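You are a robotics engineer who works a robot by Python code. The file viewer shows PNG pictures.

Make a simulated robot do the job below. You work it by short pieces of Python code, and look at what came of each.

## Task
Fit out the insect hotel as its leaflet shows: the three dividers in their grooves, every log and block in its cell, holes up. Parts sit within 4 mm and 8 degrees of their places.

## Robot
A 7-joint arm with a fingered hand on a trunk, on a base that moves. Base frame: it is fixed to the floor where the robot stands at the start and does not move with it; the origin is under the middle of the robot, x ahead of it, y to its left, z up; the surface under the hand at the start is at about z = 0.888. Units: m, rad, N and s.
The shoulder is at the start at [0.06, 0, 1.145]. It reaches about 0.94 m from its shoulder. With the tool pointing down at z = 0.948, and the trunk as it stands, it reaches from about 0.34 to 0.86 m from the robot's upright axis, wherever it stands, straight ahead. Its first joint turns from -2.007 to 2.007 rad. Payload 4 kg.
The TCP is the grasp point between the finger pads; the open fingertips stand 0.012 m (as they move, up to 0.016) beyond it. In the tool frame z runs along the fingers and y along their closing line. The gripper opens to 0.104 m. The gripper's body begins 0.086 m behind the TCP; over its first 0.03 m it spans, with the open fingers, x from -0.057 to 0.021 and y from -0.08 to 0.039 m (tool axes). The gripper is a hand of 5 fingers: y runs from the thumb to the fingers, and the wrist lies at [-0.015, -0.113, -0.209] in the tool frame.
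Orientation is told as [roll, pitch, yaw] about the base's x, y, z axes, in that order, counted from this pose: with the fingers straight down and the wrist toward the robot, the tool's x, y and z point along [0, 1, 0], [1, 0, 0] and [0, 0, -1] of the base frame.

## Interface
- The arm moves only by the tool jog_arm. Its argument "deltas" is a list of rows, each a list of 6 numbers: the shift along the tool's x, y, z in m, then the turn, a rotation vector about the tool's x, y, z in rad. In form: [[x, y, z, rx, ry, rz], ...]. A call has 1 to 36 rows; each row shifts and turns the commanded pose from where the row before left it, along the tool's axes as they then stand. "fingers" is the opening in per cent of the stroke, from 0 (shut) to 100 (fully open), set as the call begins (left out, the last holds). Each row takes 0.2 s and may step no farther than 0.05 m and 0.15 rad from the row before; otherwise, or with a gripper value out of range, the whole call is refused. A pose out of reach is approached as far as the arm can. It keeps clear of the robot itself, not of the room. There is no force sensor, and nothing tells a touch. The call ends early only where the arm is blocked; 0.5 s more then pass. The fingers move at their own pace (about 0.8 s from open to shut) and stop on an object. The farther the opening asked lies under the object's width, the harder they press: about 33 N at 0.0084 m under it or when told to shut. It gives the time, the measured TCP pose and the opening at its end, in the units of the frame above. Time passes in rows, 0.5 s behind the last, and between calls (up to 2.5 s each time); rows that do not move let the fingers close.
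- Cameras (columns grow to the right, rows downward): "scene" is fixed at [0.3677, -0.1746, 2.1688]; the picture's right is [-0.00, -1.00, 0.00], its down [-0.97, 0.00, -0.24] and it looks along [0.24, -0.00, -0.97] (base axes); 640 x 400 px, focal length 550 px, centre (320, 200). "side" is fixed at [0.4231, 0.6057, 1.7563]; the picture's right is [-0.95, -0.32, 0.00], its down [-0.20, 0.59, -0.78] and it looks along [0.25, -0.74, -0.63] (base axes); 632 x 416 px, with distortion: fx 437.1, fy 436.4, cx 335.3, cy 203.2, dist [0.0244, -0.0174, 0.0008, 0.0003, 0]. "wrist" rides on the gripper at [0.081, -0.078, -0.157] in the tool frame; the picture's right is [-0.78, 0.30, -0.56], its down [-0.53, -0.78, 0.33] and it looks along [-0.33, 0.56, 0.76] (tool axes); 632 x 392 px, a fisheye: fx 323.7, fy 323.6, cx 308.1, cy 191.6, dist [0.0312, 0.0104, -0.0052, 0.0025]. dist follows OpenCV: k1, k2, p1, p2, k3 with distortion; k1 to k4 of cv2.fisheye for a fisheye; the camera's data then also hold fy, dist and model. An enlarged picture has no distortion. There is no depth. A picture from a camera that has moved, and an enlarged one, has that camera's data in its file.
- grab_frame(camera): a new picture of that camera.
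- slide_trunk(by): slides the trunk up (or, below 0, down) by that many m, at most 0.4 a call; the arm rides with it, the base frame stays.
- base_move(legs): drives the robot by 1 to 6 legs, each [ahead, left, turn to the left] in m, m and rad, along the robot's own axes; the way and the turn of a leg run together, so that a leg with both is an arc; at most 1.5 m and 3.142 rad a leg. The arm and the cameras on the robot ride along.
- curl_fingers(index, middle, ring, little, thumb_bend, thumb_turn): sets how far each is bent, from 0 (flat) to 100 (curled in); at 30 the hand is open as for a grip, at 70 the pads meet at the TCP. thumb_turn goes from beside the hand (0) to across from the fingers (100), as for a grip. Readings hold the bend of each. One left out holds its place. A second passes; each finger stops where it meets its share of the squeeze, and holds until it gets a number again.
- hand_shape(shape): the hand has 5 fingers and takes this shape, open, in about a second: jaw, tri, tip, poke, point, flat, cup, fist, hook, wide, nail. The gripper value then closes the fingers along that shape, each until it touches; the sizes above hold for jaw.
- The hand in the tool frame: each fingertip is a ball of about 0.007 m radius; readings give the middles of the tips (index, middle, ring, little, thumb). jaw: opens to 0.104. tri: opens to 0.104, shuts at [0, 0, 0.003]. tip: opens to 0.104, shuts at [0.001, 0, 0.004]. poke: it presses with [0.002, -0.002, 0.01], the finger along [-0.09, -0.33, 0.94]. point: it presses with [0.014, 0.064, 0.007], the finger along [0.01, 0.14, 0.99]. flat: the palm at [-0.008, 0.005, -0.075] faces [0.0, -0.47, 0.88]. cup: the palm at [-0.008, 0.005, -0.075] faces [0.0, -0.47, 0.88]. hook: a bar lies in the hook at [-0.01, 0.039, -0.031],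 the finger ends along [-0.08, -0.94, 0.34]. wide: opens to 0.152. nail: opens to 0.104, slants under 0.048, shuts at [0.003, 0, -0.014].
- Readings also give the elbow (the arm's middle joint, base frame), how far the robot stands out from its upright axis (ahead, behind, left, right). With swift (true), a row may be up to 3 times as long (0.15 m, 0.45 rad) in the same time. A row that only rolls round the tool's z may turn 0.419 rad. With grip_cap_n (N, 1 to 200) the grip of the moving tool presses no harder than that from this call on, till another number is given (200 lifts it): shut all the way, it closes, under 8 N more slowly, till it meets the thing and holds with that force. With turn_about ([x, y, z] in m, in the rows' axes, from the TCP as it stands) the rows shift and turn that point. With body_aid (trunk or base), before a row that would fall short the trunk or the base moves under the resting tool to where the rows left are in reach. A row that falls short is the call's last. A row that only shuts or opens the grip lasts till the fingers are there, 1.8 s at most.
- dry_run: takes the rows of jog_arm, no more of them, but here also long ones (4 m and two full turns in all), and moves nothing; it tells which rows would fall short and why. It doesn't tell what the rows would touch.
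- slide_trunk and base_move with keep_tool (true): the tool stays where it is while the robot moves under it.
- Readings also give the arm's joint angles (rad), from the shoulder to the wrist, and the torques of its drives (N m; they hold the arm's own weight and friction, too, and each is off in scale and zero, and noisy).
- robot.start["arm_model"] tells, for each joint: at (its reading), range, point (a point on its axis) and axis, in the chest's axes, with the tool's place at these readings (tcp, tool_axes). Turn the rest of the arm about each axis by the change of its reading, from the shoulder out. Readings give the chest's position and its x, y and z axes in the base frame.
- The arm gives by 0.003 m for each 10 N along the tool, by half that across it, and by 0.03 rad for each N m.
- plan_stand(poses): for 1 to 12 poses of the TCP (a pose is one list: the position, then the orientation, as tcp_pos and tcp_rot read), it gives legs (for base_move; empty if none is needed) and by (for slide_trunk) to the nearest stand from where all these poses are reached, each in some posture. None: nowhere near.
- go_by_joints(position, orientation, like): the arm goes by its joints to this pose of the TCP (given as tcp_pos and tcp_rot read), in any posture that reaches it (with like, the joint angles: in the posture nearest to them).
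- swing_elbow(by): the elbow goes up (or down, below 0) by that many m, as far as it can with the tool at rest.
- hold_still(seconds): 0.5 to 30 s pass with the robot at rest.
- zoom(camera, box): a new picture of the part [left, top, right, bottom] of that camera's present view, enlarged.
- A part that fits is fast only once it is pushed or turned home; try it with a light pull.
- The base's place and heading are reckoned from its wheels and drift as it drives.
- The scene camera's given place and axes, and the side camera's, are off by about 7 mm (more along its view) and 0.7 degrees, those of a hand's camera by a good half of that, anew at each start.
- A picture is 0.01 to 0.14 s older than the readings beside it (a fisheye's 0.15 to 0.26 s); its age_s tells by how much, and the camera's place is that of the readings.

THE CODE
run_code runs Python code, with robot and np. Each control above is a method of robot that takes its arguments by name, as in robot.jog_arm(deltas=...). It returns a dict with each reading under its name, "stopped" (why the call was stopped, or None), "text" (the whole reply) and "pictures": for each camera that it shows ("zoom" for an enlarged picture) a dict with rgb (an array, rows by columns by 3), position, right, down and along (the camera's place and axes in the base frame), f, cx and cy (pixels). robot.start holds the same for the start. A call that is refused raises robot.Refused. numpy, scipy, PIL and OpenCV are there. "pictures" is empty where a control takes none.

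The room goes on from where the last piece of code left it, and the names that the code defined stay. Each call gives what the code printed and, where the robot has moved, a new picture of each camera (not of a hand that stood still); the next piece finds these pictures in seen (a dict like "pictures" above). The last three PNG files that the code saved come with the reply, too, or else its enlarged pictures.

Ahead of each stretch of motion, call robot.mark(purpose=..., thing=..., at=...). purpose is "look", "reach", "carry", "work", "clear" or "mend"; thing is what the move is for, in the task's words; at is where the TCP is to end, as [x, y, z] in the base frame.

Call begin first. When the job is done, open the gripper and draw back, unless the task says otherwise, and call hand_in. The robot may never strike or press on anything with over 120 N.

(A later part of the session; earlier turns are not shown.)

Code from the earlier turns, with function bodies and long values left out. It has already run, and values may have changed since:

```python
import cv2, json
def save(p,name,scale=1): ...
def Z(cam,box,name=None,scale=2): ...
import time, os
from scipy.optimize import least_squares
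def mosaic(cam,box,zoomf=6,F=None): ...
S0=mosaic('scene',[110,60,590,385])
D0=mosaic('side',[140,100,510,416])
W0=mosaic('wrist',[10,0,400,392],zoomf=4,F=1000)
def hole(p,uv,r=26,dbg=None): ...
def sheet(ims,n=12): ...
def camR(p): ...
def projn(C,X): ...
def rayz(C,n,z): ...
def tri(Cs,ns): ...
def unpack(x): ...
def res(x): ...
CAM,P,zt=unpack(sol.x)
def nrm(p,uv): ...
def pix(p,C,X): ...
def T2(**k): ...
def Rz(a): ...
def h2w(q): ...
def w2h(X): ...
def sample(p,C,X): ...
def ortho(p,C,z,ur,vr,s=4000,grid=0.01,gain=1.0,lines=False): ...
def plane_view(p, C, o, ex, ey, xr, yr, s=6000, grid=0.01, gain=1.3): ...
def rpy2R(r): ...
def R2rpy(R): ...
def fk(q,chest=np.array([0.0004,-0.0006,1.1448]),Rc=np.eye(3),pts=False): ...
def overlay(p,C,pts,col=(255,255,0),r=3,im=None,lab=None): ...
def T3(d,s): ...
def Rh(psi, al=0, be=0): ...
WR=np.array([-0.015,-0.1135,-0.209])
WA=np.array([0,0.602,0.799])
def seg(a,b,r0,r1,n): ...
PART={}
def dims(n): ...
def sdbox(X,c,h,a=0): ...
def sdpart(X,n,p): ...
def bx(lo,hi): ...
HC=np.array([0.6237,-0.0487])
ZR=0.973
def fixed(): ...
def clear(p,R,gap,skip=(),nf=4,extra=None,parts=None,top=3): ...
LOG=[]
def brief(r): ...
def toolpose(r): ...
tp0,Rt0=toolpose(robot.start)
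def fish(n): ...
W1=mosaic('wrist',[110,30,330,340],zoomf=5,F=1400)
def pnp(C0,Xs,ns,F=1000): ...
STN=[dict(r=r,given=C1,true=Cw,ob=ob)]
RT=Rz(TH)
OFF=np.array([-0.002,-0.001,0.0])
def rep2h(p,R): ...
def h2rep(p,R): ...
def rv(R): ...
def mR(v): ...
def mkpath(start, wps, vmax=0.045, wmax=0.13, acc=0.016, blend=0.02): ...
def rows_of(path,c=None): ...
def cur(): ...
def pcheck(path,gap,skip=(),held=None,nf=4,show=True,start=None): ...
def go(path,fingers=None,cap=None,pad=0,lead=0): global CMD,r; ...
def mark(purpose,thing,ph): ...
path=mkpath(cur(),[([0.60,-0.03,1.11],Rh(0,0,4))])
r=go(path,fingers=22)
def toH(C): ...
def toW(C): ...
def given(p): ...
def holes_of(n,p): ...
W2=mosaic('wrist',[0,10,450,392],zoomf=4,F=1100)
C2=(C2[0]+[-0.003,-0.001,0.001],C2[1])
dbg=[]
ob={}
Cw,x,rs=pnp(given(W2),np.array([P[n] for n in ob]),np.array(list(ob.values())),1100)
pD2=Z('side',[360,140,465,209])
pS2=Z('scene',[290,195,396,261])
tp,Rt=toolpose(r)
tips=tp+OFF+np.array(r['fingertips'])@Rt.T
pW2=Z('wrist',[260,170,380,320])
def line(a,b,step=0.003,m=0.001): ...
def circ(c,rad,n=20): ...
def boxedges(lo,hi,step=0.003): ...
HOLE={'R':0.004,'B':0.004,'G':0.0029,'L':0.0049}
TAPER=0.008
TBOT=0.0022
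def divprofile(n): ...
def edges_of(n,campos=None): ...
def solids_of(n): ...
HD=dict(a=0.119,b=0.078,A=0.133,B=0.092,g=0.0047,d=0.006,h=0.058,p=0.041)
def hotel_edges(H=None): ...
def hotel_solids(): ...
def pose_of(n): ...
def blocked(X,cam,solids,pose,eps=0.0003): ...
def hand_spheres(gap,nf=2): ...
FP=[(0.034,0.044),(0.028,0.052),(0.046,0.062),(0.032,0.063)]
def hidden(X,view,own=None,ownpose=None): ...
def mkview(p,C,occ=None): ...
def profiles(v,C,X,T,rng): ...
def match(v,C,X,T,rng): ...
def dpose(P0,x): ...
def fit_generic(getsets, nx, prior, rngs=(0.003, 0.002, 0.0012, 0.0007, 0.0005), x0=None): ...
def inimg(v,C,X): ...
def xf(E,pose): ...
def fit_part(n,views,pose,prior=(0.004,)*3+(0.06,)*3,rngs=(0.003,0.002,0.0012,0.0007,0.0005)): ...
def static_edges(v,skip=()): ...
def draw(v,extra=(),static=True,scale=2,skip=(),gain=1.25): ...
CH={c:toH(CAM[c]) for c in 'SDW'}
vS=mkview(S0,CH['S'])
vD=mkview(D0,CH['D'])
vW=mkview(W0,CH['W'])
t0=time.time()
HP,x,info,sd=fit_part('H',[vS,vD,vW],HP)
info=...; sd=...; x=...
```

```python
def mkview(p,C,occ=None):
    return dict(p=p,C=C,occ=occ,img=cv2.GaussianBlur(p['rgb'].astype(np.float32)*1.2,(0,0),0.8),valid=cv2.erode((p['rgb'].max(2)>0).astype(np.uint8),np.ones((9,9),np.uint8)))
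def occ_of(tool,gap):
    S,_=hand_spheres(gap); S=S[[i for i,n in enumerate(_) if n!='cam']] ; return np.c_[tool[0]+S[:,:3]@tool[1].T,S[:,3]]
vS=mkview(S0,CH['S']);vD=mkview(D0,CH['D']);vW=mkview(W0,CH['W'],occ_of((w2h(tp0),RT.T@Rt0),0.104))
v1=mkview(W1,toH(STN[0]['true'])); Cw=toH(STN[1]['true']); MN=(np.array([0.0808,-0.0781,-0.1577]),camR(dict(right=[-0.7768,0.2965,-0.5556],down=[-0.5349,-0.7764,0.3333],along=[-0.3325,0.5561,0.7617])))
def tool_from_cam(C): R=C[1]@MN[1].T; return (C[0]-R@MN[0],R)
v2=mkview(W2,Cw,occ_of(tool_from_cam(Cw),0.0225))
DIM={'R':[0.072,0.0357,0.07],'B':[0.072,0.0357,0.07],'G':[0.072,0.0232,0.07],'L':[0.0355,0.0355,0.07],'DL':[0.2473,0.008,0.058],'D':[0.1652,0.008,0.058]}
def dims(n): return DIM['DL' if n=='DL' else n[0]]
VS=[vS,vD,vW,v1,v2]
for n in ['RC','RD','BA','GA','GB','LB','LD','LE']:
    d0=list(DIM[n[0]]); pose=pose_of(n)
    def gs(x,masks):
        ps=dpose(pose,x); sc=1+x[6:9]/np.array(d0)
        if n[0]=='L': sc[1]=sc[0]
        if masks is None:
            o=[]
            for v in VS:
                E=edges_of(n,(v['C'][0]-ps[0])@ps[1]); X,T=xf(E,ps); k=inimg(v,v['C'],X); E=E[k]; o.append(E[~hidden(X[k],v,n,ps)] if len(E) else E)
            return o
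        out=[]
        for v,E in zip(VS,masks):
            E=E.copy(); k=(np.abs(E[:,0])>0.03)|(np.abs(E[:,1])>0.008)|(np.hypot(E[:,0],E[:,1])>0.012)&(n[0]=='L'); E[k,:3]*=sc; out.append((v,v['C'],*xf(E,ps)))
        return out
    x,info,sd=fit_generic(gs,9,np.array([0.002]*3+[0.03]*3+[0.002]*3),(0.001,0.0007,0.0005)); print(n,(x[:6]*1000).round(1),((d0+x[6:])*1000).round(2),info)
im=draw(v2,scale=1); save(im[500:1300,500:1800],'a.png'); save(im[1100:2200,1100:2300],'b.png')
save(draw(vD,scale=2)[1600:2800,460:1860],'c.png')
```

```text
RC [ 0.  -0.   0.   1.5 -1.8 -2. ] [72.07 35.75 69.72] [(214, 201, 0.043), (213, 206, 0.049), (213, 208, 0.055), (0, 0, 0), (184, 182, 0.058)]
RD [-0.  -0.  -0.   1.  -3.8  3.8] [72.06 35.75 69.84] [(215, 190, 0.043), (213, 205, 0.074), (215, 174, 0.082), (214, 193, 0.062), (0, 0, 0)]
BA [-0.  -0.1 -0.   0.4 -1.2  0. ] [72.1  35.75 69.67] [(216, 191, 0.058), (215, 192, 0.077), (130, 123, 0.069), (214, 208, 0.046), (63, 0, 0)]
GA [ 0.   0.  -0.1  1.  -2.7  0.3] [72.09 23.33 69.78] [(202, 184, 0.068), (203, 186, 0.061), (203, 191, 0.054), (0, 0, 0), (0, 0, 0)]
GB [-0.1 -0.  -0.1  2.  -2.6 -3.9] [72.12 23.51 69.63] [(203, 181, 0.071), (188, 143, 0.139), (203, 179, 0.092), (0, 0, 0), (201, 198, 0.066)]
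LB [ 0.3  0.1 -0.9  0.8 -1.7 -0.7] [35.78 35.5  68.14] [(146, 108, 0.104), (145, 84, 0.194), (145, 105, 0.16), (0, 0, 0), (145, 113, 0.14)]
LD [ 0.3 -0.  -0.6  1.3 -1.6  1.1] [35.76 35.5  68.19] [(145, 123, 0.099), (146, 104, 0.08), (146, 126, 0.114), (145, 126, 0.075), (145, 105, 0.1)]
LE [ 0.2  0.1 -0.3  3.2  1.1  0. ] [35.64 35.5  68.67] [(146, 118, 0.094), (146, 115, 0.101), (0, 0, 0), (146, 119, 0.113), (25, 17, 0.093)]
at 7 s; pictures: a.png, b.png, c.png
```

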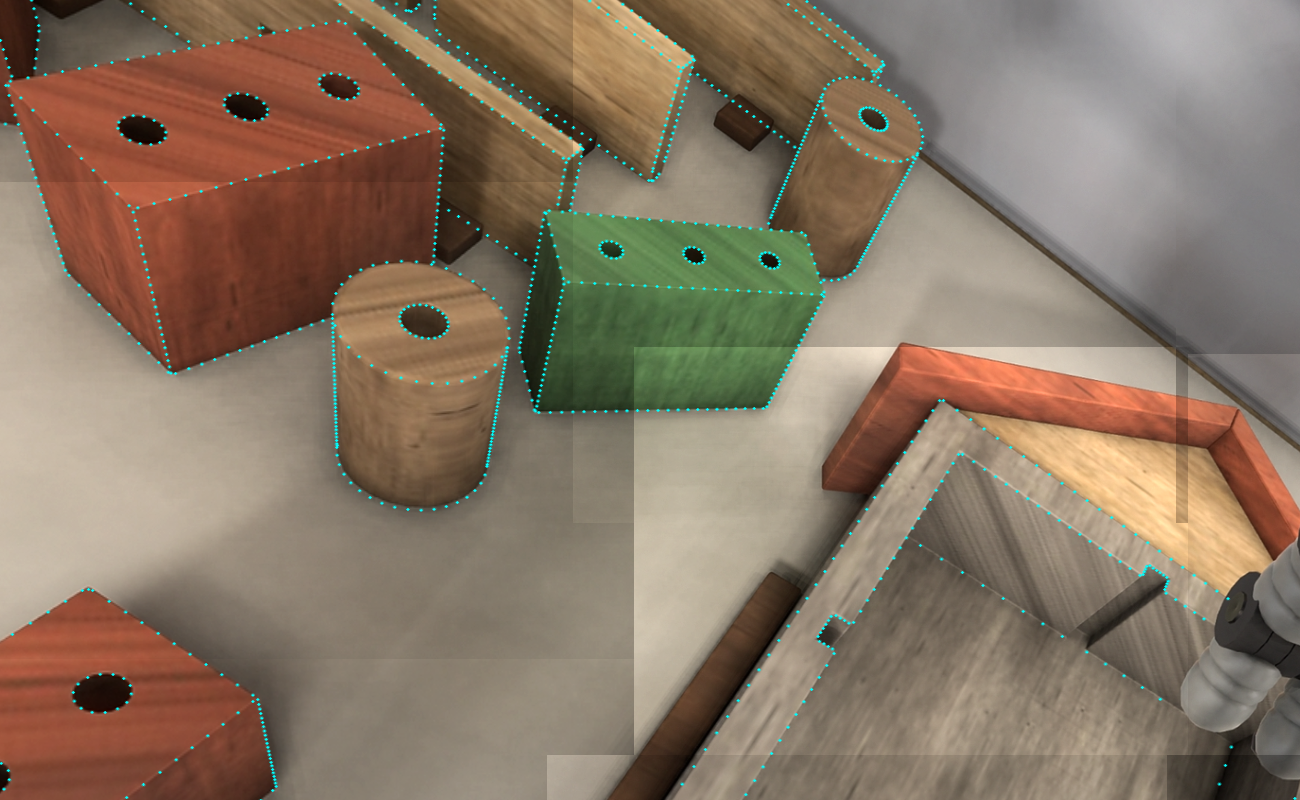

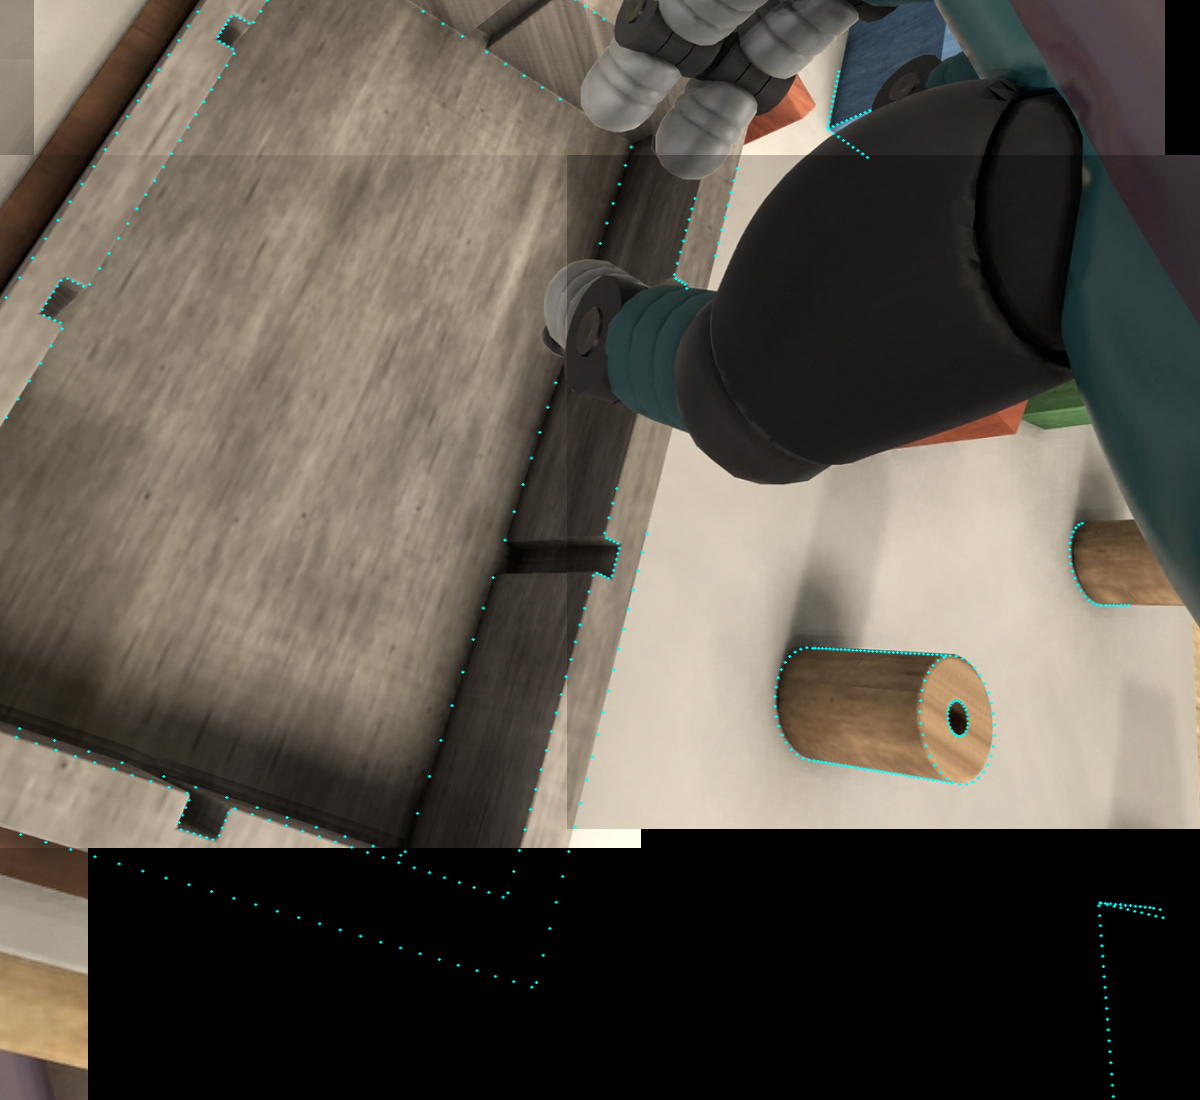

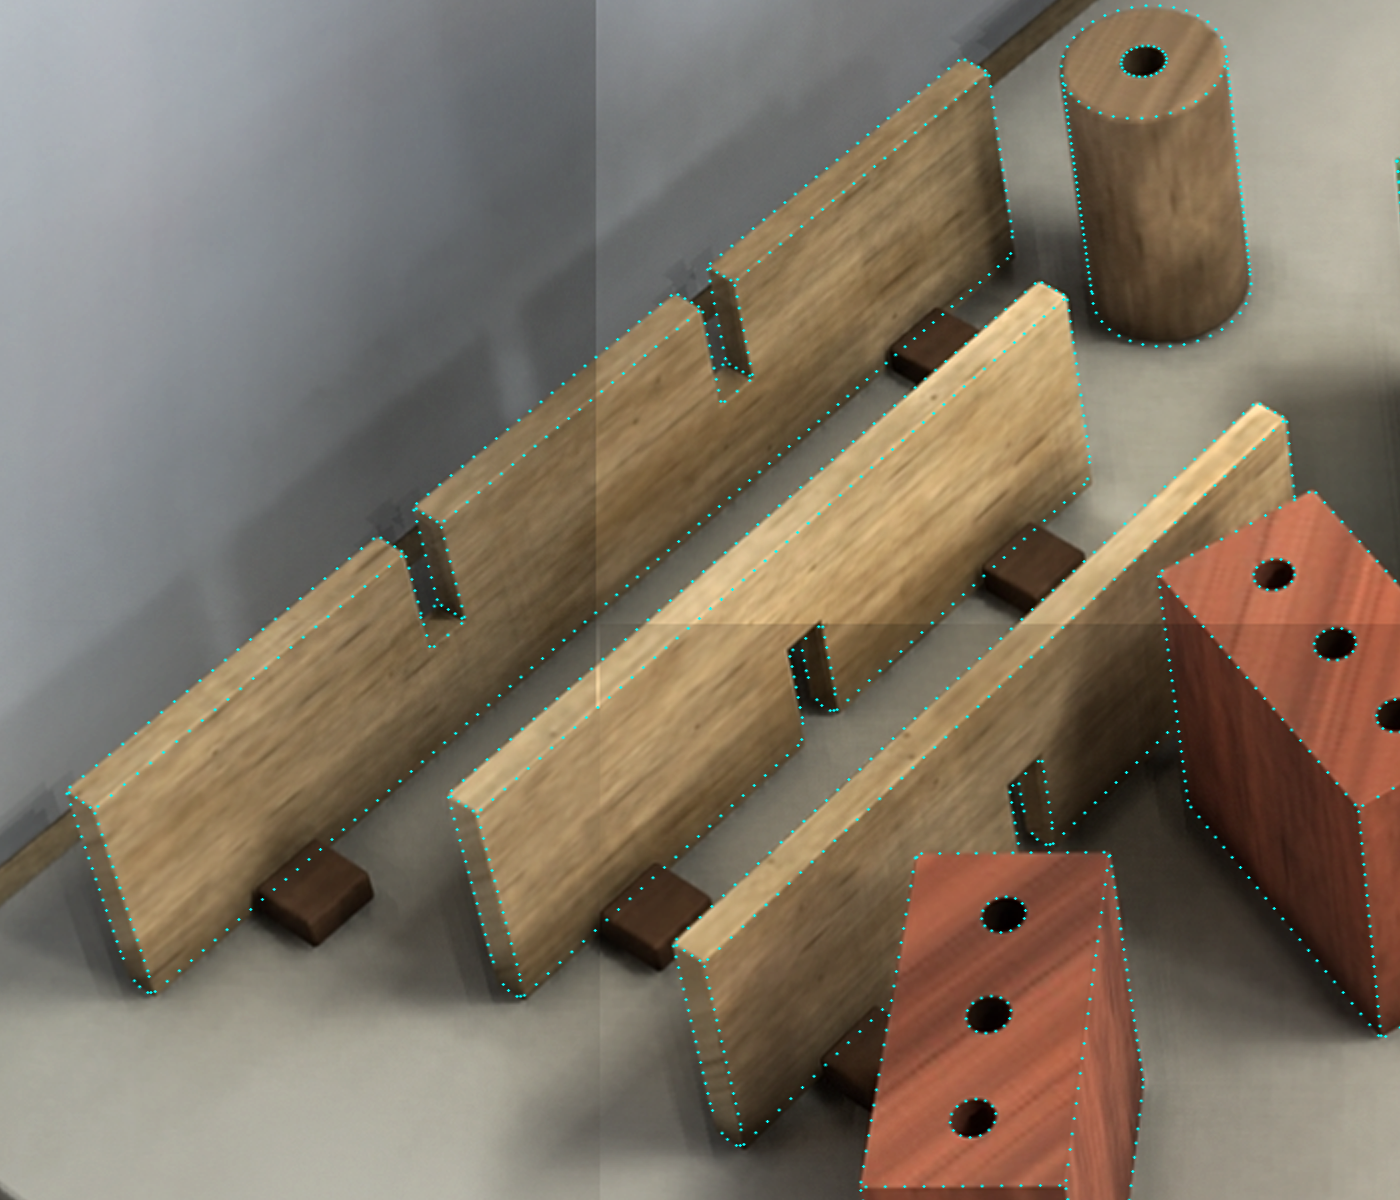

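```python
DIM['L']=[0.0357,0.0357,0.07]; DIM['R'][1]=DIM['B'][1]=0.0357; DIM['G'][1]=0.0233
_eo=edges_of
def edges_of(n,campos=None):
    if n[0]!='L': return _eo(n,campos)
    rad=0.01785; E=[circ([0,0,0],HOLE['L'],24)]
    ph=np.arctan2(campos[1],campos[0]); dl=np.arccos(min(1,rad/np.hypot(campos[0],campos[1])))
    c=circ([0,0,0],0.0171,36); far=c[:,0]*np.cos(ph)+c[:,1]*np.sin(ph)<0; E.append(c[far]); E.append(circ([0,0,-0.0005],0.0176,36)[~far])
    E.append(circ([0,0,-0.0690],rad,36))
    for s in(-1,1): x,y=rad*np.cos(ph+s*dl),rad*np.sin(ph+s*dl); E.append(line([x,y,-0.003],[x,y,-0.067],0.002))
    return np.vstack(E)
HP=(np.array([0.6234,-0.0485,0.9729]),np.eye(3))
HP,x,info,sd=fit_part('H',VS,HP,rngs=(0.001,0.0007,0.0005)); print(HP,info)
for n in PART:
    ps,x,info,sd=fit_part(n,VS,pose_of(n),prior=(0.002,)*3+(0.001,0.001,0.02 if n[0]!='L' else 1e-5),rngs=(0.001,0.0007,0.0005)); print(n,(x*1000).round(1))
    PART[n]['c']=ps[0]; PART[n]['a']=float(np.degrees(np.arctan2(ps[1][1,0],ps[1][0,0])))
T2h=tool_from_cam(Cw); print(T2h[0],rv(T2h[1]@cur()[1].T),cur()[0])
def onplane(p,C,uv,tool,x0):
    d=C[1]@np.r_[nrm(p,uv),1]; o=(C[0]-tool[0])@tool[1]; d=d@tool[1]; return o+d*(x0-o[0])/d[0]
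for nm,uv,x0 in[('idx PIP',(153,578),0.017),('idx DIP',(173,687),0.0165),('idx tip',(228,738),0.009),('mid tip',(275,693),-0.009),('mid PIP edge',(121,505),-0.003),('th IP',(455,757),0.009),('th tip',(413,792),0),('th MCP',(530,630),0.002),('ring PIP',(297,488),-0.02)]:
    print(nm,onplane(pD2,CH['D'],np.array(uv)/2,T2h,x0))
save(plane_view(pS2,CH['S'],T2h[0]+T2h[1]@[0,0,-0.036],-T2h[1][:,0],T2h[1][:,1],(-0.04,0.07),(-0.02,0.07),s=8000,gain=1.6),'a.png')
# wall: foot of the bracket and the wall line in the wrist view
save(ortho(W2,toW(Cw),0.899,(0.90,0.97),(-0.05,0.15),s=5000,gain=1.4),'b.png')
save(ortho(S0,CAM['S'],0.899,(0.90,0.97),(0.25,0.48),s=5000,gain=1.4),'c.png')
```

```text
(array([ 0.6233, -0.0485,  0.9728]), array([[ 1.    , -0.0001,  0.0013],
       [ 0.0001,  1.    , -0.0017],
       [-0.0013,  0.0017,  1.    ]])) [(512, 392, 0.124), (478, 387, 0.102), (508, 405, 0.11), (55, 22, 0.337), (412, 311, 0.102)]
BA [-0.  -0.   0.1 -1.2 -1.2 -0.5]
BB [ 0.1 -0.2 -0.  -0.6  0.1 -0.8]
GA [ 0.   0.  -0.   1.  -2.5  0.9]
GB [-0.1  0.   0.1  1.4 -2.7 -5. ]
GC [ 0.1  0.1  0.   0.9 -1.1 -1. ]
LA [ 0.2 -0.1 -0.   1.8 -0.7 -0. ]
LB [ 0.2  0.  -0.2  1.1 -2.5 -0. ]
LC [ 0.3  0.1 -0.2  0.9 -0.6 -0. ]
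LD [ 0.2  0.  -0.1  0.8 -2.6  0. ]
LE [ 0.2  0.1 -0.   1.2 -0.8 -0. ]
LF [ 0.3  0.4  0.1  0.1 -2.9 -0. ]
LG [ 0.2  0.1  0.   1.7 -1.4  0. ]
LH [ 0.2  0.2 -0.1  0.8 -1.  -0. ]
RA [-0.1  0.   0.   0.5 -1.5 -3.2]
RB [ 0.  -0.1 -0.   2.4 -2.4  1.2]
RC [ 0.  -0.   0.   1.6 -1.6 -2. ]
RD [-0.  -0.   0.   0.7 -3.1  3.6]
DL [ 0.2 -0.1 -0.4  0.3 -2.5  0.2]
D1 [ 0.1 -0.1 -0.4  1.  -2.9  1.8]
D2 [ 0.1 -0.1 -0.3  1.   0.4  0.2]
[ 0.602  -0.0305  1.1107] [-0.0035  0.0021  0.003 ] [ 0.6  -0.03  1.11]
idx PIP [ 0.017   0.0349 -0.0354]
idx DIP [ 0.0165  0.0277 -0.0114]
idx tip [0.009  0.0179 0.0016]
mid tip [-0.009   0.0177  0.0018]
mid PIP edge [-0.003   0.0541 -0.0315]
th IP [ 0.009  -0.0297 -0.0193]
th tip [ 0.     -0.0189  0.0018]
th MCP [ 0.002  -0.0369 -0.0499]
ring PIP [-0.02    0.025  -0.0397]
at 7 s; pictures: a.png, b.png, c.png
```

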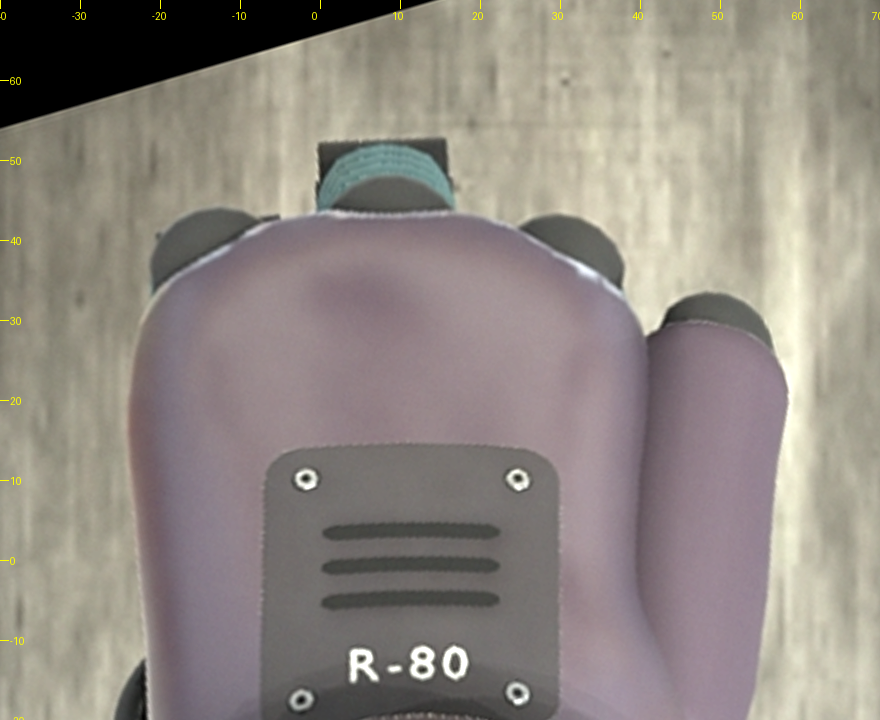

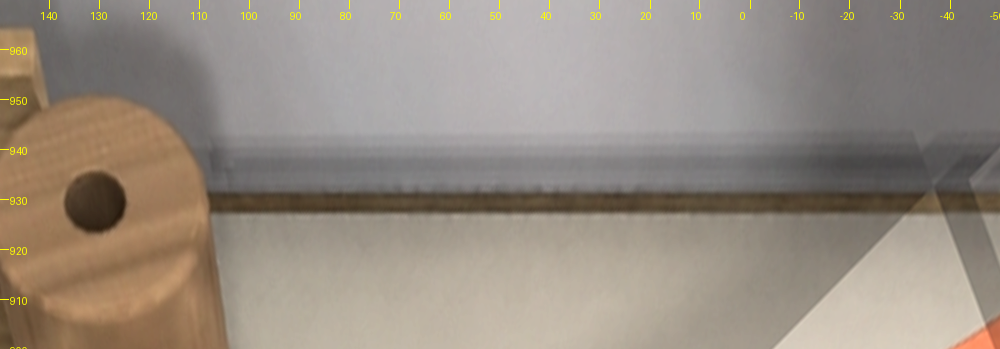

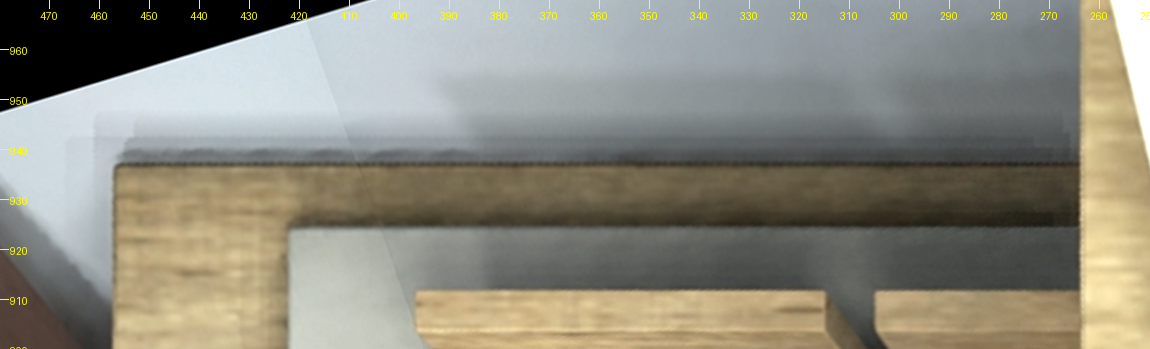

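```python
FP=[(0.035,0.044),(0.028,0.052),(0.045,0.062),(0.031,0.063)]
def shoulder():
    return rep2h(np.array(r['chest position'])+np.array(r['chest axes']).T@np.array([0.0594,0,0]) if False else np.array(r['chest position'])+Rz(-0.296)@np.array([0.0594,0,0]),np.eye(3))[0]
def elbow_of(w,sh=None):
    sh=shoulder() if sh is None else sh; d=w-sh; L=np.linalg.norm(d); d/=L; up=np.array([0,0,1.])-d*d[2]; up/=np.linalg.norm(up)
    return sh+d*L/2+up*np.sqrt(max(0.35**2-L*L/4,0)),L
def arm_spheres(p,R,el=None):
    w=p+R@WR; e=elbow_of(w)[0] if el is None else el; return seg(w,e,0.04,0.044,16)
def clear(p,R,gap,skip=(),nf=2,extra=None,parts=None,top=3):
    S,N=hand_spheres(gap); A=arm_spheres(p,R); X=np.vstack([p+S[:,:3]@R.T,A[:,:3]]); rr=np.r_[S[:,3],A[:,3]]; N=N+['forearm']*len(A); nh=len(N)
    if extra is not None: X=np.vstack([X,extra[:,:3]]); rr=np.r_[rr,extra[:,3]]; N=N+['held']*len(extra)
    out=[]
    for k,b in fixed().items():
        if k in skip: continue
        d=sdbox(X,*b)-rr
        if k=='table' or k+'*' in skip: d[nh:]=1
        i=d.argmin(); out.append((round(float(d[i]),4),k,N[i]))
    for k,b in (parts or PART).items():
        if k in skip: continue
        d=sdpart(X,k,b)-rr
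        if k+'*' in skip: d[nh:]=1
        i=d.argmin(); out.append((round(float(d[i]),4),k,N[i]))
    return sorted(out)[:top]
HC=HP[0][:2].copy()
def occ_of(tool,gap,el=None,cam=False):
    S,N=hand_spheres(gap); S=S[[i for i,n in enumerate(N) if cam or n!='cam']]; o=np.c_[tool[0]+S[:,:3]@tool[1].T,S[:,3]]
    return np.vstack([o,arm_spheres(*tool,el)]) if cam else o
def fit_cam(views,C0,skip,prior=(0.004,)*3+(0.008,)*3,rngs=(0.004,0.0025,0.0015,0.0008,0.0005),gap=0.02):
    def gs(x,masks):
        C=dpose(C0,x)
        if masks is None:
            o=[]
            for v in views: v['C']=C; v['occ']=occ_of(tool_from_cam(C),gap); o.append(static_edges(v,skip))
            return o
        return [(v,C,*m) for v,m in zip(views,masks)]
    x,info,sd=fit_generic(gs,6,np.array(prior),rngs); C=dpose(C0,x)
    for v in views: v['C']=C; v['occ']=occ_of(tool_from_cam(C),gap)
    return C,x,info,sd
CAL=[]  # (commanded tool pose, true tool pose) in hotel frame
def loc_off(p,R=None):
    # expected (true - commanded) at a pose: yaw-aware mean + nearby samples
    if not CAL: return np.zeros(6)
    Pc=np.array([c[0][0] for c in CAL]); E=np.array([np.r_[c[1][0]-c[0][0],rv(c[1][1]@c[0][1].T)] for c in CAL]); Rc=[c[0][1] for c in CAL]
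    def kern(pa,Ra,pb,Rb):
        d=np.linalg.norm(pa-pb); a=0 if Ra is None else np.linalg.norm(rv(Ra@Rb.T))
        return 4*np.exp(-0.5*(d/0.5)**2)+1.0*np.exp(-0.5*(d/0.2)**2-0.5*(a/0.8)**2)+2
    K=np.array([[kern(Pc[i],Rc[i],Pc[j],Rc[j]) for j in range(len(Pc))] for i in range(len(Pc))])+0.15*np.eye(len(Pc))
    k=np.array([kern(p,R,Pc[j],Rc[j]) for j in range(len(Pc))]); return k@np.linalg.solve(K,E)
def pred(pose): return dpose(pose,loc_off(*pose))
def aim(pose): return dpose(pose,-loc_off(*pose))
WT=[[0,10,190,200],[170,10,360,200],[0,200,190,390],[170,190,370,390],[340,230,500,390]]
def snap(skip=(),add=True,tiles=None):
    global WV,TOOL
    WV=[mkview(Z('wrist',b),None) for b in (tiles or WT)]
    t=pred(cur()); C0=(t[0]+t[1]@MN[0],t[1]@MN[1])
    C,x,info,sd=fit_cam(WV,C0,skip,gap=r['finger_gap']); TOOL=tool_from_cam(C); c=cur(); rp=rep2h(*toolpose(r))
    print('true tool',TOOL[0],'| true-cmd mm',((TOOL[0]-c[0])*1000).round(1),'mrad',(rv(TOOL[1]@c[1].T)*1000).round(1),'| true-read',((TOOL[0]-rp[0])*1000).round(1),(rv(TOOL[1]@rp[1].T)*1000).round(1),'| pts',[(a,b) for a,b,_ in info])
    if add: CAL.append((c,TOOL,rp))
    return TOOL
def fixview(c,X,zoomf=6):
    cam={'S':'scene','D':'side'}[c]; n=projn(CH[c],X); f,cx,cy,W,H={'S':(549.5,320,200,640,400),'D':(437.1,335.3,203.2,632,416)}[c]
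    u,v=n*f+[cx,cy]; w,h=int(W/zoomf),int(H/zoomf); x0=int(np.clip(u-w/2,0,W-w)); y0=int(np.clip(v-h/2,0,H-h))
    el=rep2h(np.array(r['elbow']),np.eye(3))[0]
    return mkview(Z(cam,[x0,y0,x0+w,y0+h]),CH[c],occ_of(TOOL,r['finger_gap'],el,True))
CAL.append((rep2h(np.array(STN[0]['r']['tcp_pos']),rpy2R([0,0,-0.296])),tool_from_cam(toH(STN[0]['true'])),rep2h(*toolpose(STN[0]['r']))))
CAL.append((cur(),T2h,rep2h(*toolpose(r))))
snap(add=False)
print(shoulder(),elbow_of(cur()[0]+cur()[1]@WR),rep2h(np.array(r['elbow']),np.eye(3))[0])
RDL=Rh(0,14,1.5); G=np.array([0.8834,0.256,0.953])
for dz,du in[(0,0),(0.04,0),(0.08,-0.02)]: print(clear(G+[du,0,dz],RDL,0.018,skip=['DL']),elbow_of(G+[du,0,dz]+RDL@WR)[1])
path=mkpath(cur(),[([0.66,0.24,1.06],Rh(0,12,2)),([0.80,0.275,1.02],RDL),([0.872,0.258,0.99],RDL)],blend=0.06)
pcheck(path,0.02)
print(robot.dry_run(deltas=rows_of(path+[(G,RDL)])[0])['text'])
```

```text
true tool [ 0.602  -0.0305  1.1108] | true-cmd mm [ 2.  -0.5  0.8] mrad [-3.4  2.9  2.9] | true-read [ 1.8 -0.8 -0.7] [-1.4  3.1 -0.2] | pts [(1460, 1094), (414, 318), (326, 283), (252, 196), (172, 132)]
[ 0.1947 -0.092   1.1452] (array([ 0.1788, -0.0947,  1.4948]), np.float64(0.326425908814096)) [ 0.1787 -0.0774  1.4949]
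[(0.0074, 'wall', 'f1'), (0.0202, 'D1', 'th'), (0.027, 'shelf', 'forearm')] 0.6867514993817767
[(0.0074, 'wall', 'f1'), (0.0248, 'shelf', 'forearm'), (0.0408, 'D1', 'th')] 0.6885703210319688
[(0.0274, 'wall', 'f1'), (0.0422, 'shelf', 'forearm'), (0.0637, 'D1', 'th')] 0.6763433035805573
16 rows; clearances:
   ('DL', (0.0169, 'f0', [0.872, 0.258, 0.99]))
   ('wall', (0.0184, 'f1', [0.872, 0.258, 0.99]))
   ('D1', (0.0264, 'th', [0.856, 0.262, 0.996]))
   ('shelf', (0.0324, 'forearm', [0.872, 0.258, 0.99]))
   ('D2', (0.048, 'th', [0.805, 0.269, 1.017]))
every row is in reach
fingertips at the last pose, as now bent (base frame): [[0.94, -0.007, 0.949], [0.935, -0.024, 0.953], [0.91, -0.018, 1.013], [0.906, -0.026, 1.023], [0.901, -0.005, 0.951]]
at 7 s; pictures: scene, wrist, side, 111_zoom.png, 112_zoom.png, 113_zoom.png
```

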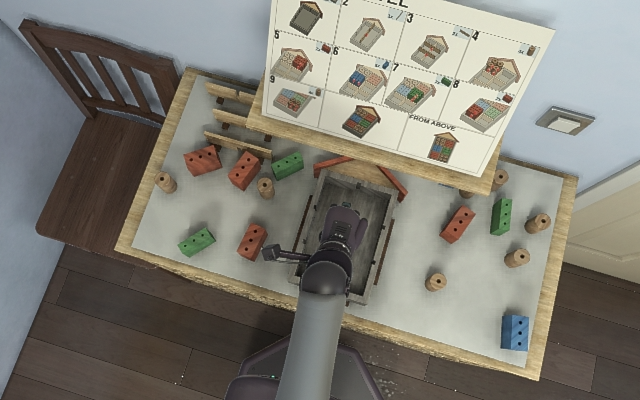

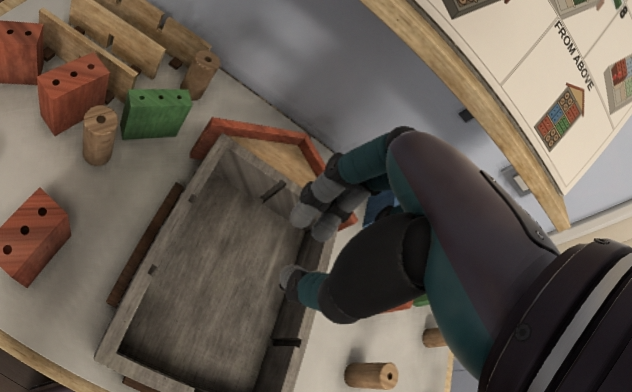

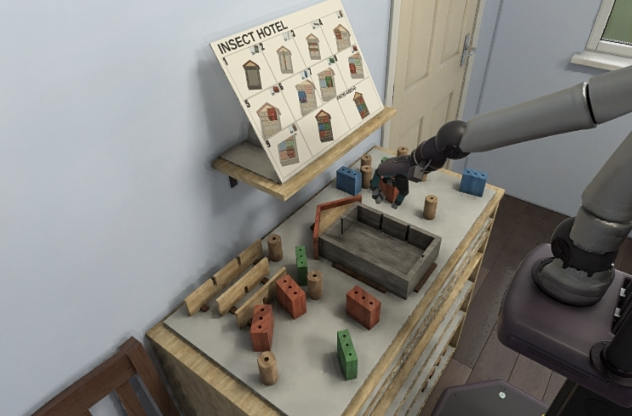

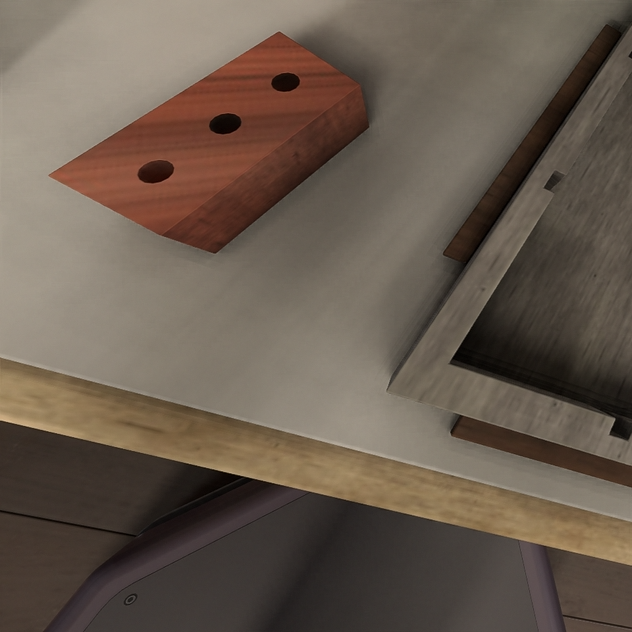

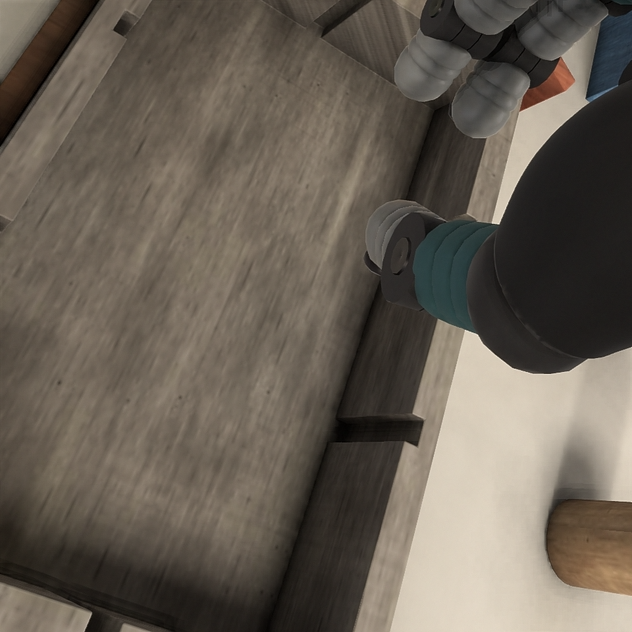

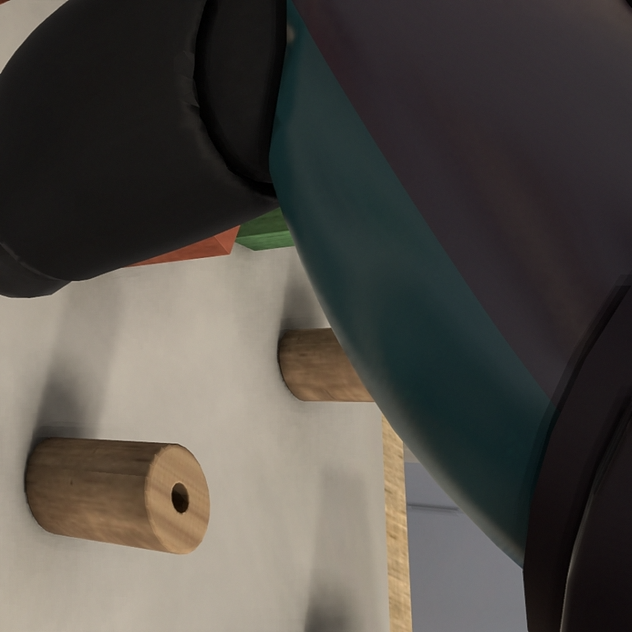

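```python
def tiny(): save(np.zeros((8,8,3),np.uint8),'a.png')
go(path,fingers=18)
snap()
print('elbow',rep2h(np.array(r['elbow']),np.eye(3))[0],elbow_of(TOOL[0]+TOOL[1]@WR)); print(r['fingertips'])
vd=fixview('D',TOOL[0],5)
tips=TOOL[0]+np.array(r['fingertips'])[[0,1,4]]@TOOL[1].T
save(np.hstack([overlay(vd['p'],vd['C'],tips),overlay(WV[3]['p'],WV[3]['C'],tips,im=draw(WV[3],scale=1))[:415]]),'a.png')
```

```text
t 10.9 stop None pos(h) [0.8727 0.2569 0.9908] err mm [ 0.7 -1.1  0.8] mrad [-4.6  3.4 -1.2] gap 0.017 q [-0.44, 1.309, 0.74, 0.501, -1.386, 1.162, 0.866] chest z 1.1448
true tool [0.8738 0.2547 0.9906] | true-cmd mm [ 1.8 -3.3  0.6] mrad [-4.1  8.  -3.3] | true-read [ 1.1 -2.2 -0.2] [ 0.4  4.6 -2.1] | pts [(97, 60), (33, 32), (266, 177), (328, 251), (81, 74)]
elbow [0.5023 0.0491 1.2373] (array([0.4714, 0.0967, 1.2528]), np.float64(0.679959720628129))
[[0.0074, 0.0177, 0.0041], [-0.0093, 0.0159, 0.0039], [-0.0248, -0.0069, -0.0563], [-0.036, -0.0079, -0.0616], [-0.0003, -0.0168, 0.0032]]
at 11 s; pictures: scene, wrist, side, a.png
```

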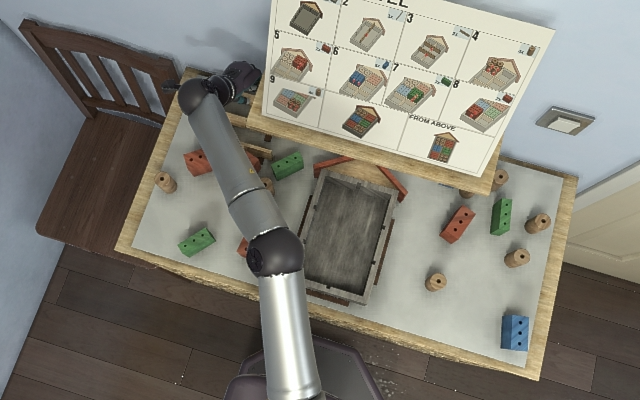

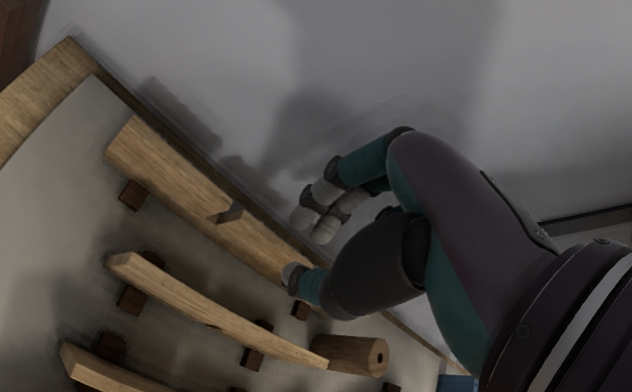

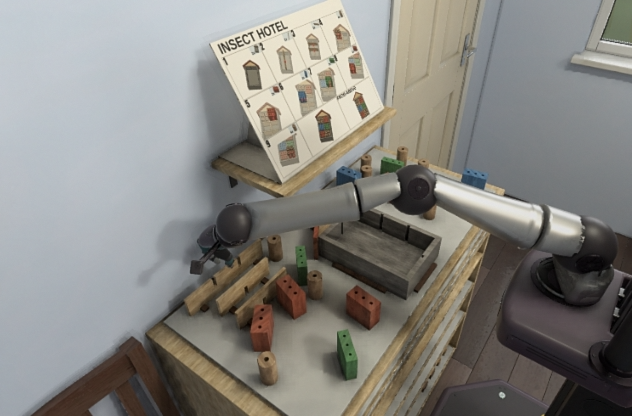

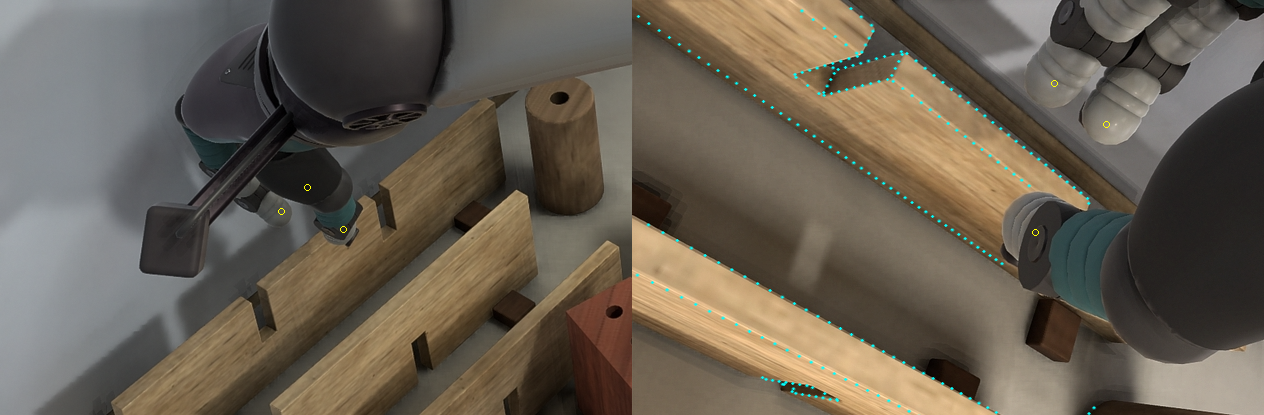

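```python
for nm,w_,d_,i in[('idx',(354,289),(228,738),0),('mid',(487,370),(275,693),1),('th',(300,650),(413,792),4)]:
    X,e=tri([Cw,CH['D']],[nrm(pW2,np.array(w_)/1.5),nrm(pD2,np.array(d_)/2)]); print(nm,(X-T2h[0])@T2h[1],STN[1]['r']['fingertips'][i],e)
pw=Z('wrist',[265,190,345,310]); pd=Z('side',[185,235,235,268])
save(np.hstack([overlay(pw,WV[0]['C'],tips),np.vstack([overlay(pd,CH['D'],tips),np.zeros((632-pd['rgb'].shape[0],632,3),np.uint8)])]),'a.png')
print(pw['f'],pd['f'])
```

```text
idx [0.01   0.0175 0.0004] [0.0092, 0.0176, 0.0037] [0.0002 0.0002]
mid [-0.0069  0.0171 -0.0005] [-0.0089, 0.0182, 0.0036] [0.0006 0.0006]
th [ 0.0029 -0.0195 -0.001 ] [-0.0002, -0.0198, 0.0031] [0.0007 0.0006]
1627.9 5496.0
at 11 s; pictures: a.png
```

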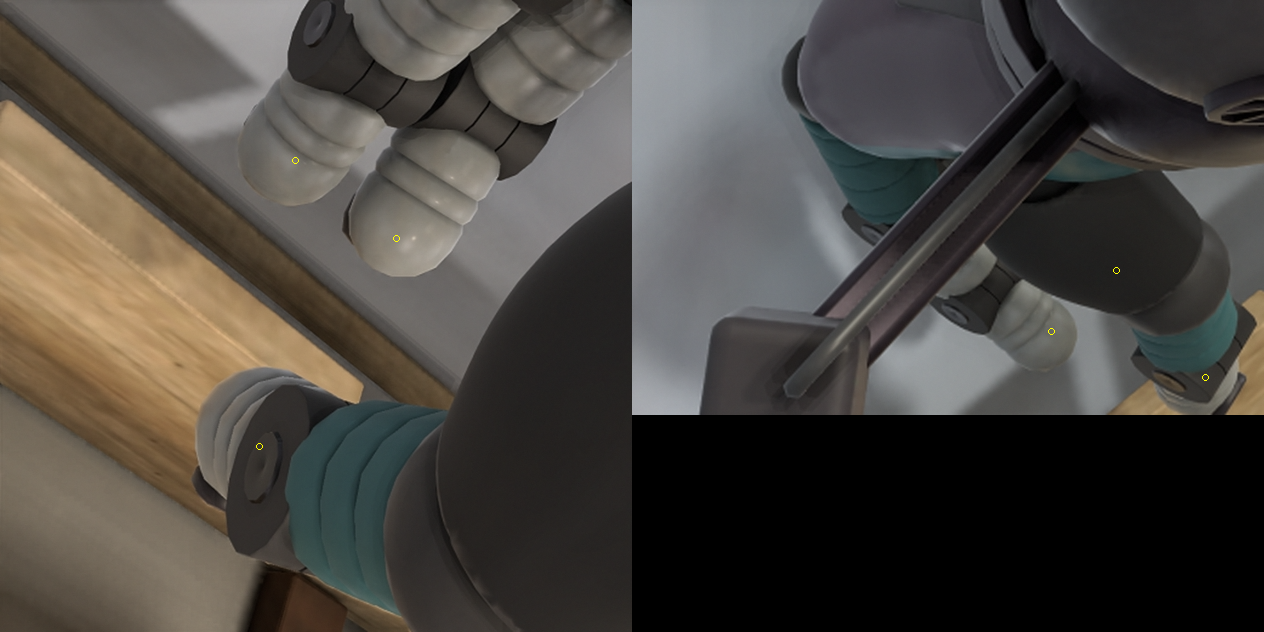

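```python
for nm,w_,d_,i in[('idx',(290,153),(410,335),0),('th',(256,432),(568,380),4)]:
    X,e=tri([WV[0]['C'],CH['D']],[nrm(pw,w_),nrm(pd,d_)]); print(nm,(X-TOOL[0])@TOOL[1],r['fingertips'][i],e)
DT=np.array([0.0013,-0.0002,-0.0028])
MN=(MN[0]-DT,MN[1])
CAL=[(c,(t[0]+t[1]@DT,t[1]),rp) for c,t,rp in CAL]
G=np.array([0.8834,0.256,0.953])
a=aim((G,RDL)); print(a[0]-G)
path=mkpath(cur(),[(a[0]+[0,0,0.022],a[1],0.02),(a[0],a[1],0.012)],blend=0.012)
pcheck([pred(q) for q in path],0.017)
```

```text
idx [0.0098 0.0164 0.0011] [0.0074, 0.0177, 0.0041] [0.0001 0.0001]
th [ 0.0001 -0.0151  0.0048] [-0.0003, -0.0168, 0.0032] [0.0002 0.0002]
[-0.0015  0.0013 -0.003 ]
5 rows; clearances:
   ('DL', (0.0044, 'f0', [0.883, 0.256, 0.967]))
   ('wall', (0.0076, 'f1', [0.883, 0.256, 0.961]))
   ('D1', (0.0205, 'th', [0.883, 0.256, 0.953]))
   ('shelf', (0.025, 'forearm', [0.883, 0.256, 0.967]))
at 11 s; pictures: none, as the robot has not moved
```

```python
mark('reach','long divider',G)
go(path)
snap()
print('elbow',rep2h(np.array(r['elbow']),np.eye(3))[0])
print('offset to grip',(TOOL[0]-G)*1000, rv(TOOL[1]@RDL.T)*1000)
def close(cap=20):
    go([cur()],fingers=0,cap=cap); print(r['fingertips'],r['bend'])
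if abs(TOOL[0][0]-G[0])<0.0015: close(20)
tiny()
```

```text
t 12.4 stop None pos(h) [0.8823 0.2565 0.9494] err mm [ 0.4 -0.8 -0.6] mrad [-0.5 -0.8  2.7] gap 0.017 q [-0.443, 1.374, 0.71, 0.478, -1.393, 1.093, 0.89] chest z 1.1448
true tool [0.8825 0.2563 0.9554] | true-cmd mm [ 0.6 -1.   5.4] mrad [1.1 5.3 1. ] | true-read [ 0.1 -0.2  6. ] [ 1.6  6.1 -1.7] | pts [(65, 52), (45, 41), (194, 129), (291, 215), (162, 138)]
elbow [0.5065 0.0536 1.2163]
offset to grip [-0.9222  0.2616  2.4143] [ 5.1201 -2.4525  4.2399]
t 13.7 stop None pos(h) [0.8825 0.2564 0.9492] err mm [ 0.5 -0.9 -0.8] mrad [-0.5 -0.8  2.7] gap 0.0027 q [-0.443, 1.374, 0.71, 0.478, -1.393, 1.093, 0.89] chest z 1.1447
[[0.0098, 0.0079, 0.0047], [-0.0087, 0.0093, 0.0029], [-0.0253, -0.0068, -0.0589], [-0.0364, -0.0082, -0.0645], [-0.0001, -0.0096, 0.0037]] [68.0, 69.0, 97.0, 98.0, 69.0, 100.0]
at 14 s; pictures: scene, wrist, side, a.png
```

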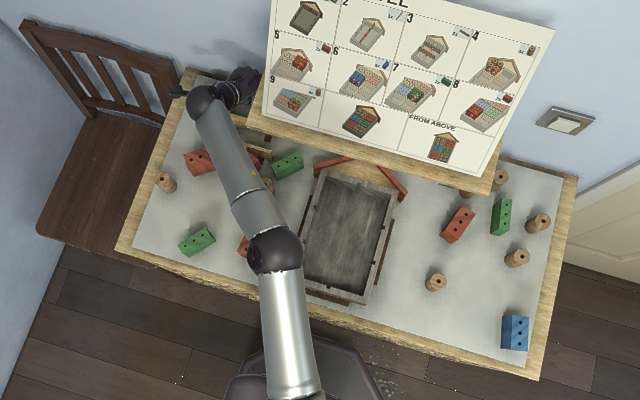

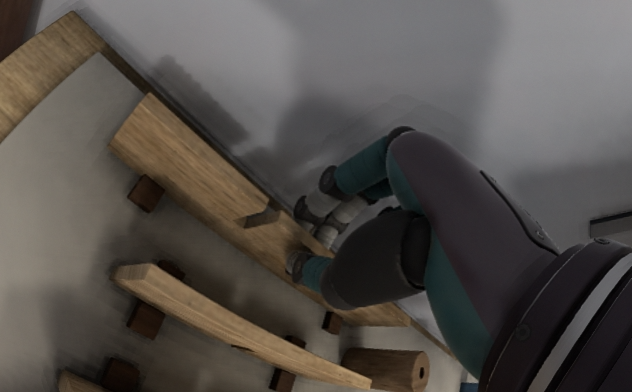

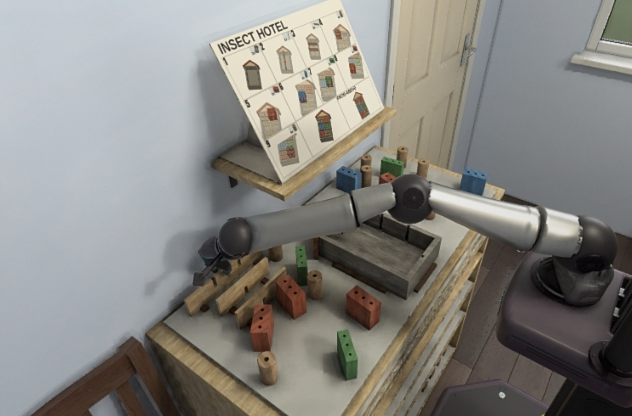

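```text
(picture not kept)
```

```python
snap(add=False,skip=['DL'])
vd=fixview('D',TOOL[0]-[0,0,0.01],5); vs=fixview('S',TOOL[0]+[0,0.06,0],5)
ps,x,info,sd=fit_part('DL',WV+[vd,vs],pose_of('DL')); print((x*1000).round(1),info)
tips=TOOL[0]+np.array(r['fingertips'])[[0,1,4]]@TOOL[1].T; print(tips)
save(np.hstack([overlay(vd['p'],vd['C'],tips,im=draw(vd,[('DL',ps)],scale=1,skip=['DL'],gain=1.6)),overlay(WV[3]['p'],WV[3]['C'],tips,im=draw(WV[3],[('DL',ps)],scale=1,skip=['DL']))[:415]]),'a.png')
```

```text
true tool [0.8825 0.2562 0.9526] | true-cmd mm [ 0.5 -1.1  2.5] mrad [-1.4  6.8  1.3] | true-read [ 0.  -0.2  3.4] [-0.8  7.6 -1.4] | pts [(0, 0), (0, 0), (168, 110), (170, 139), (164, 145)]
[-0.3  0.5 -0.4 -3.8  8.7  6.3] [(63, 40, 0.122), (46, 42, 0.025), (14, 1, 0.915), (120, 75, 0.147), (6, 4, 0.192), (201, 117, 0.134), (1, 0, 0.752)]
[[0.8904 0.2647 0.9459]
 [0.8919 0.2472 0.9521]
 [0.873  0.2551 0.9488]]
at 14 s; pictures: a.png
```

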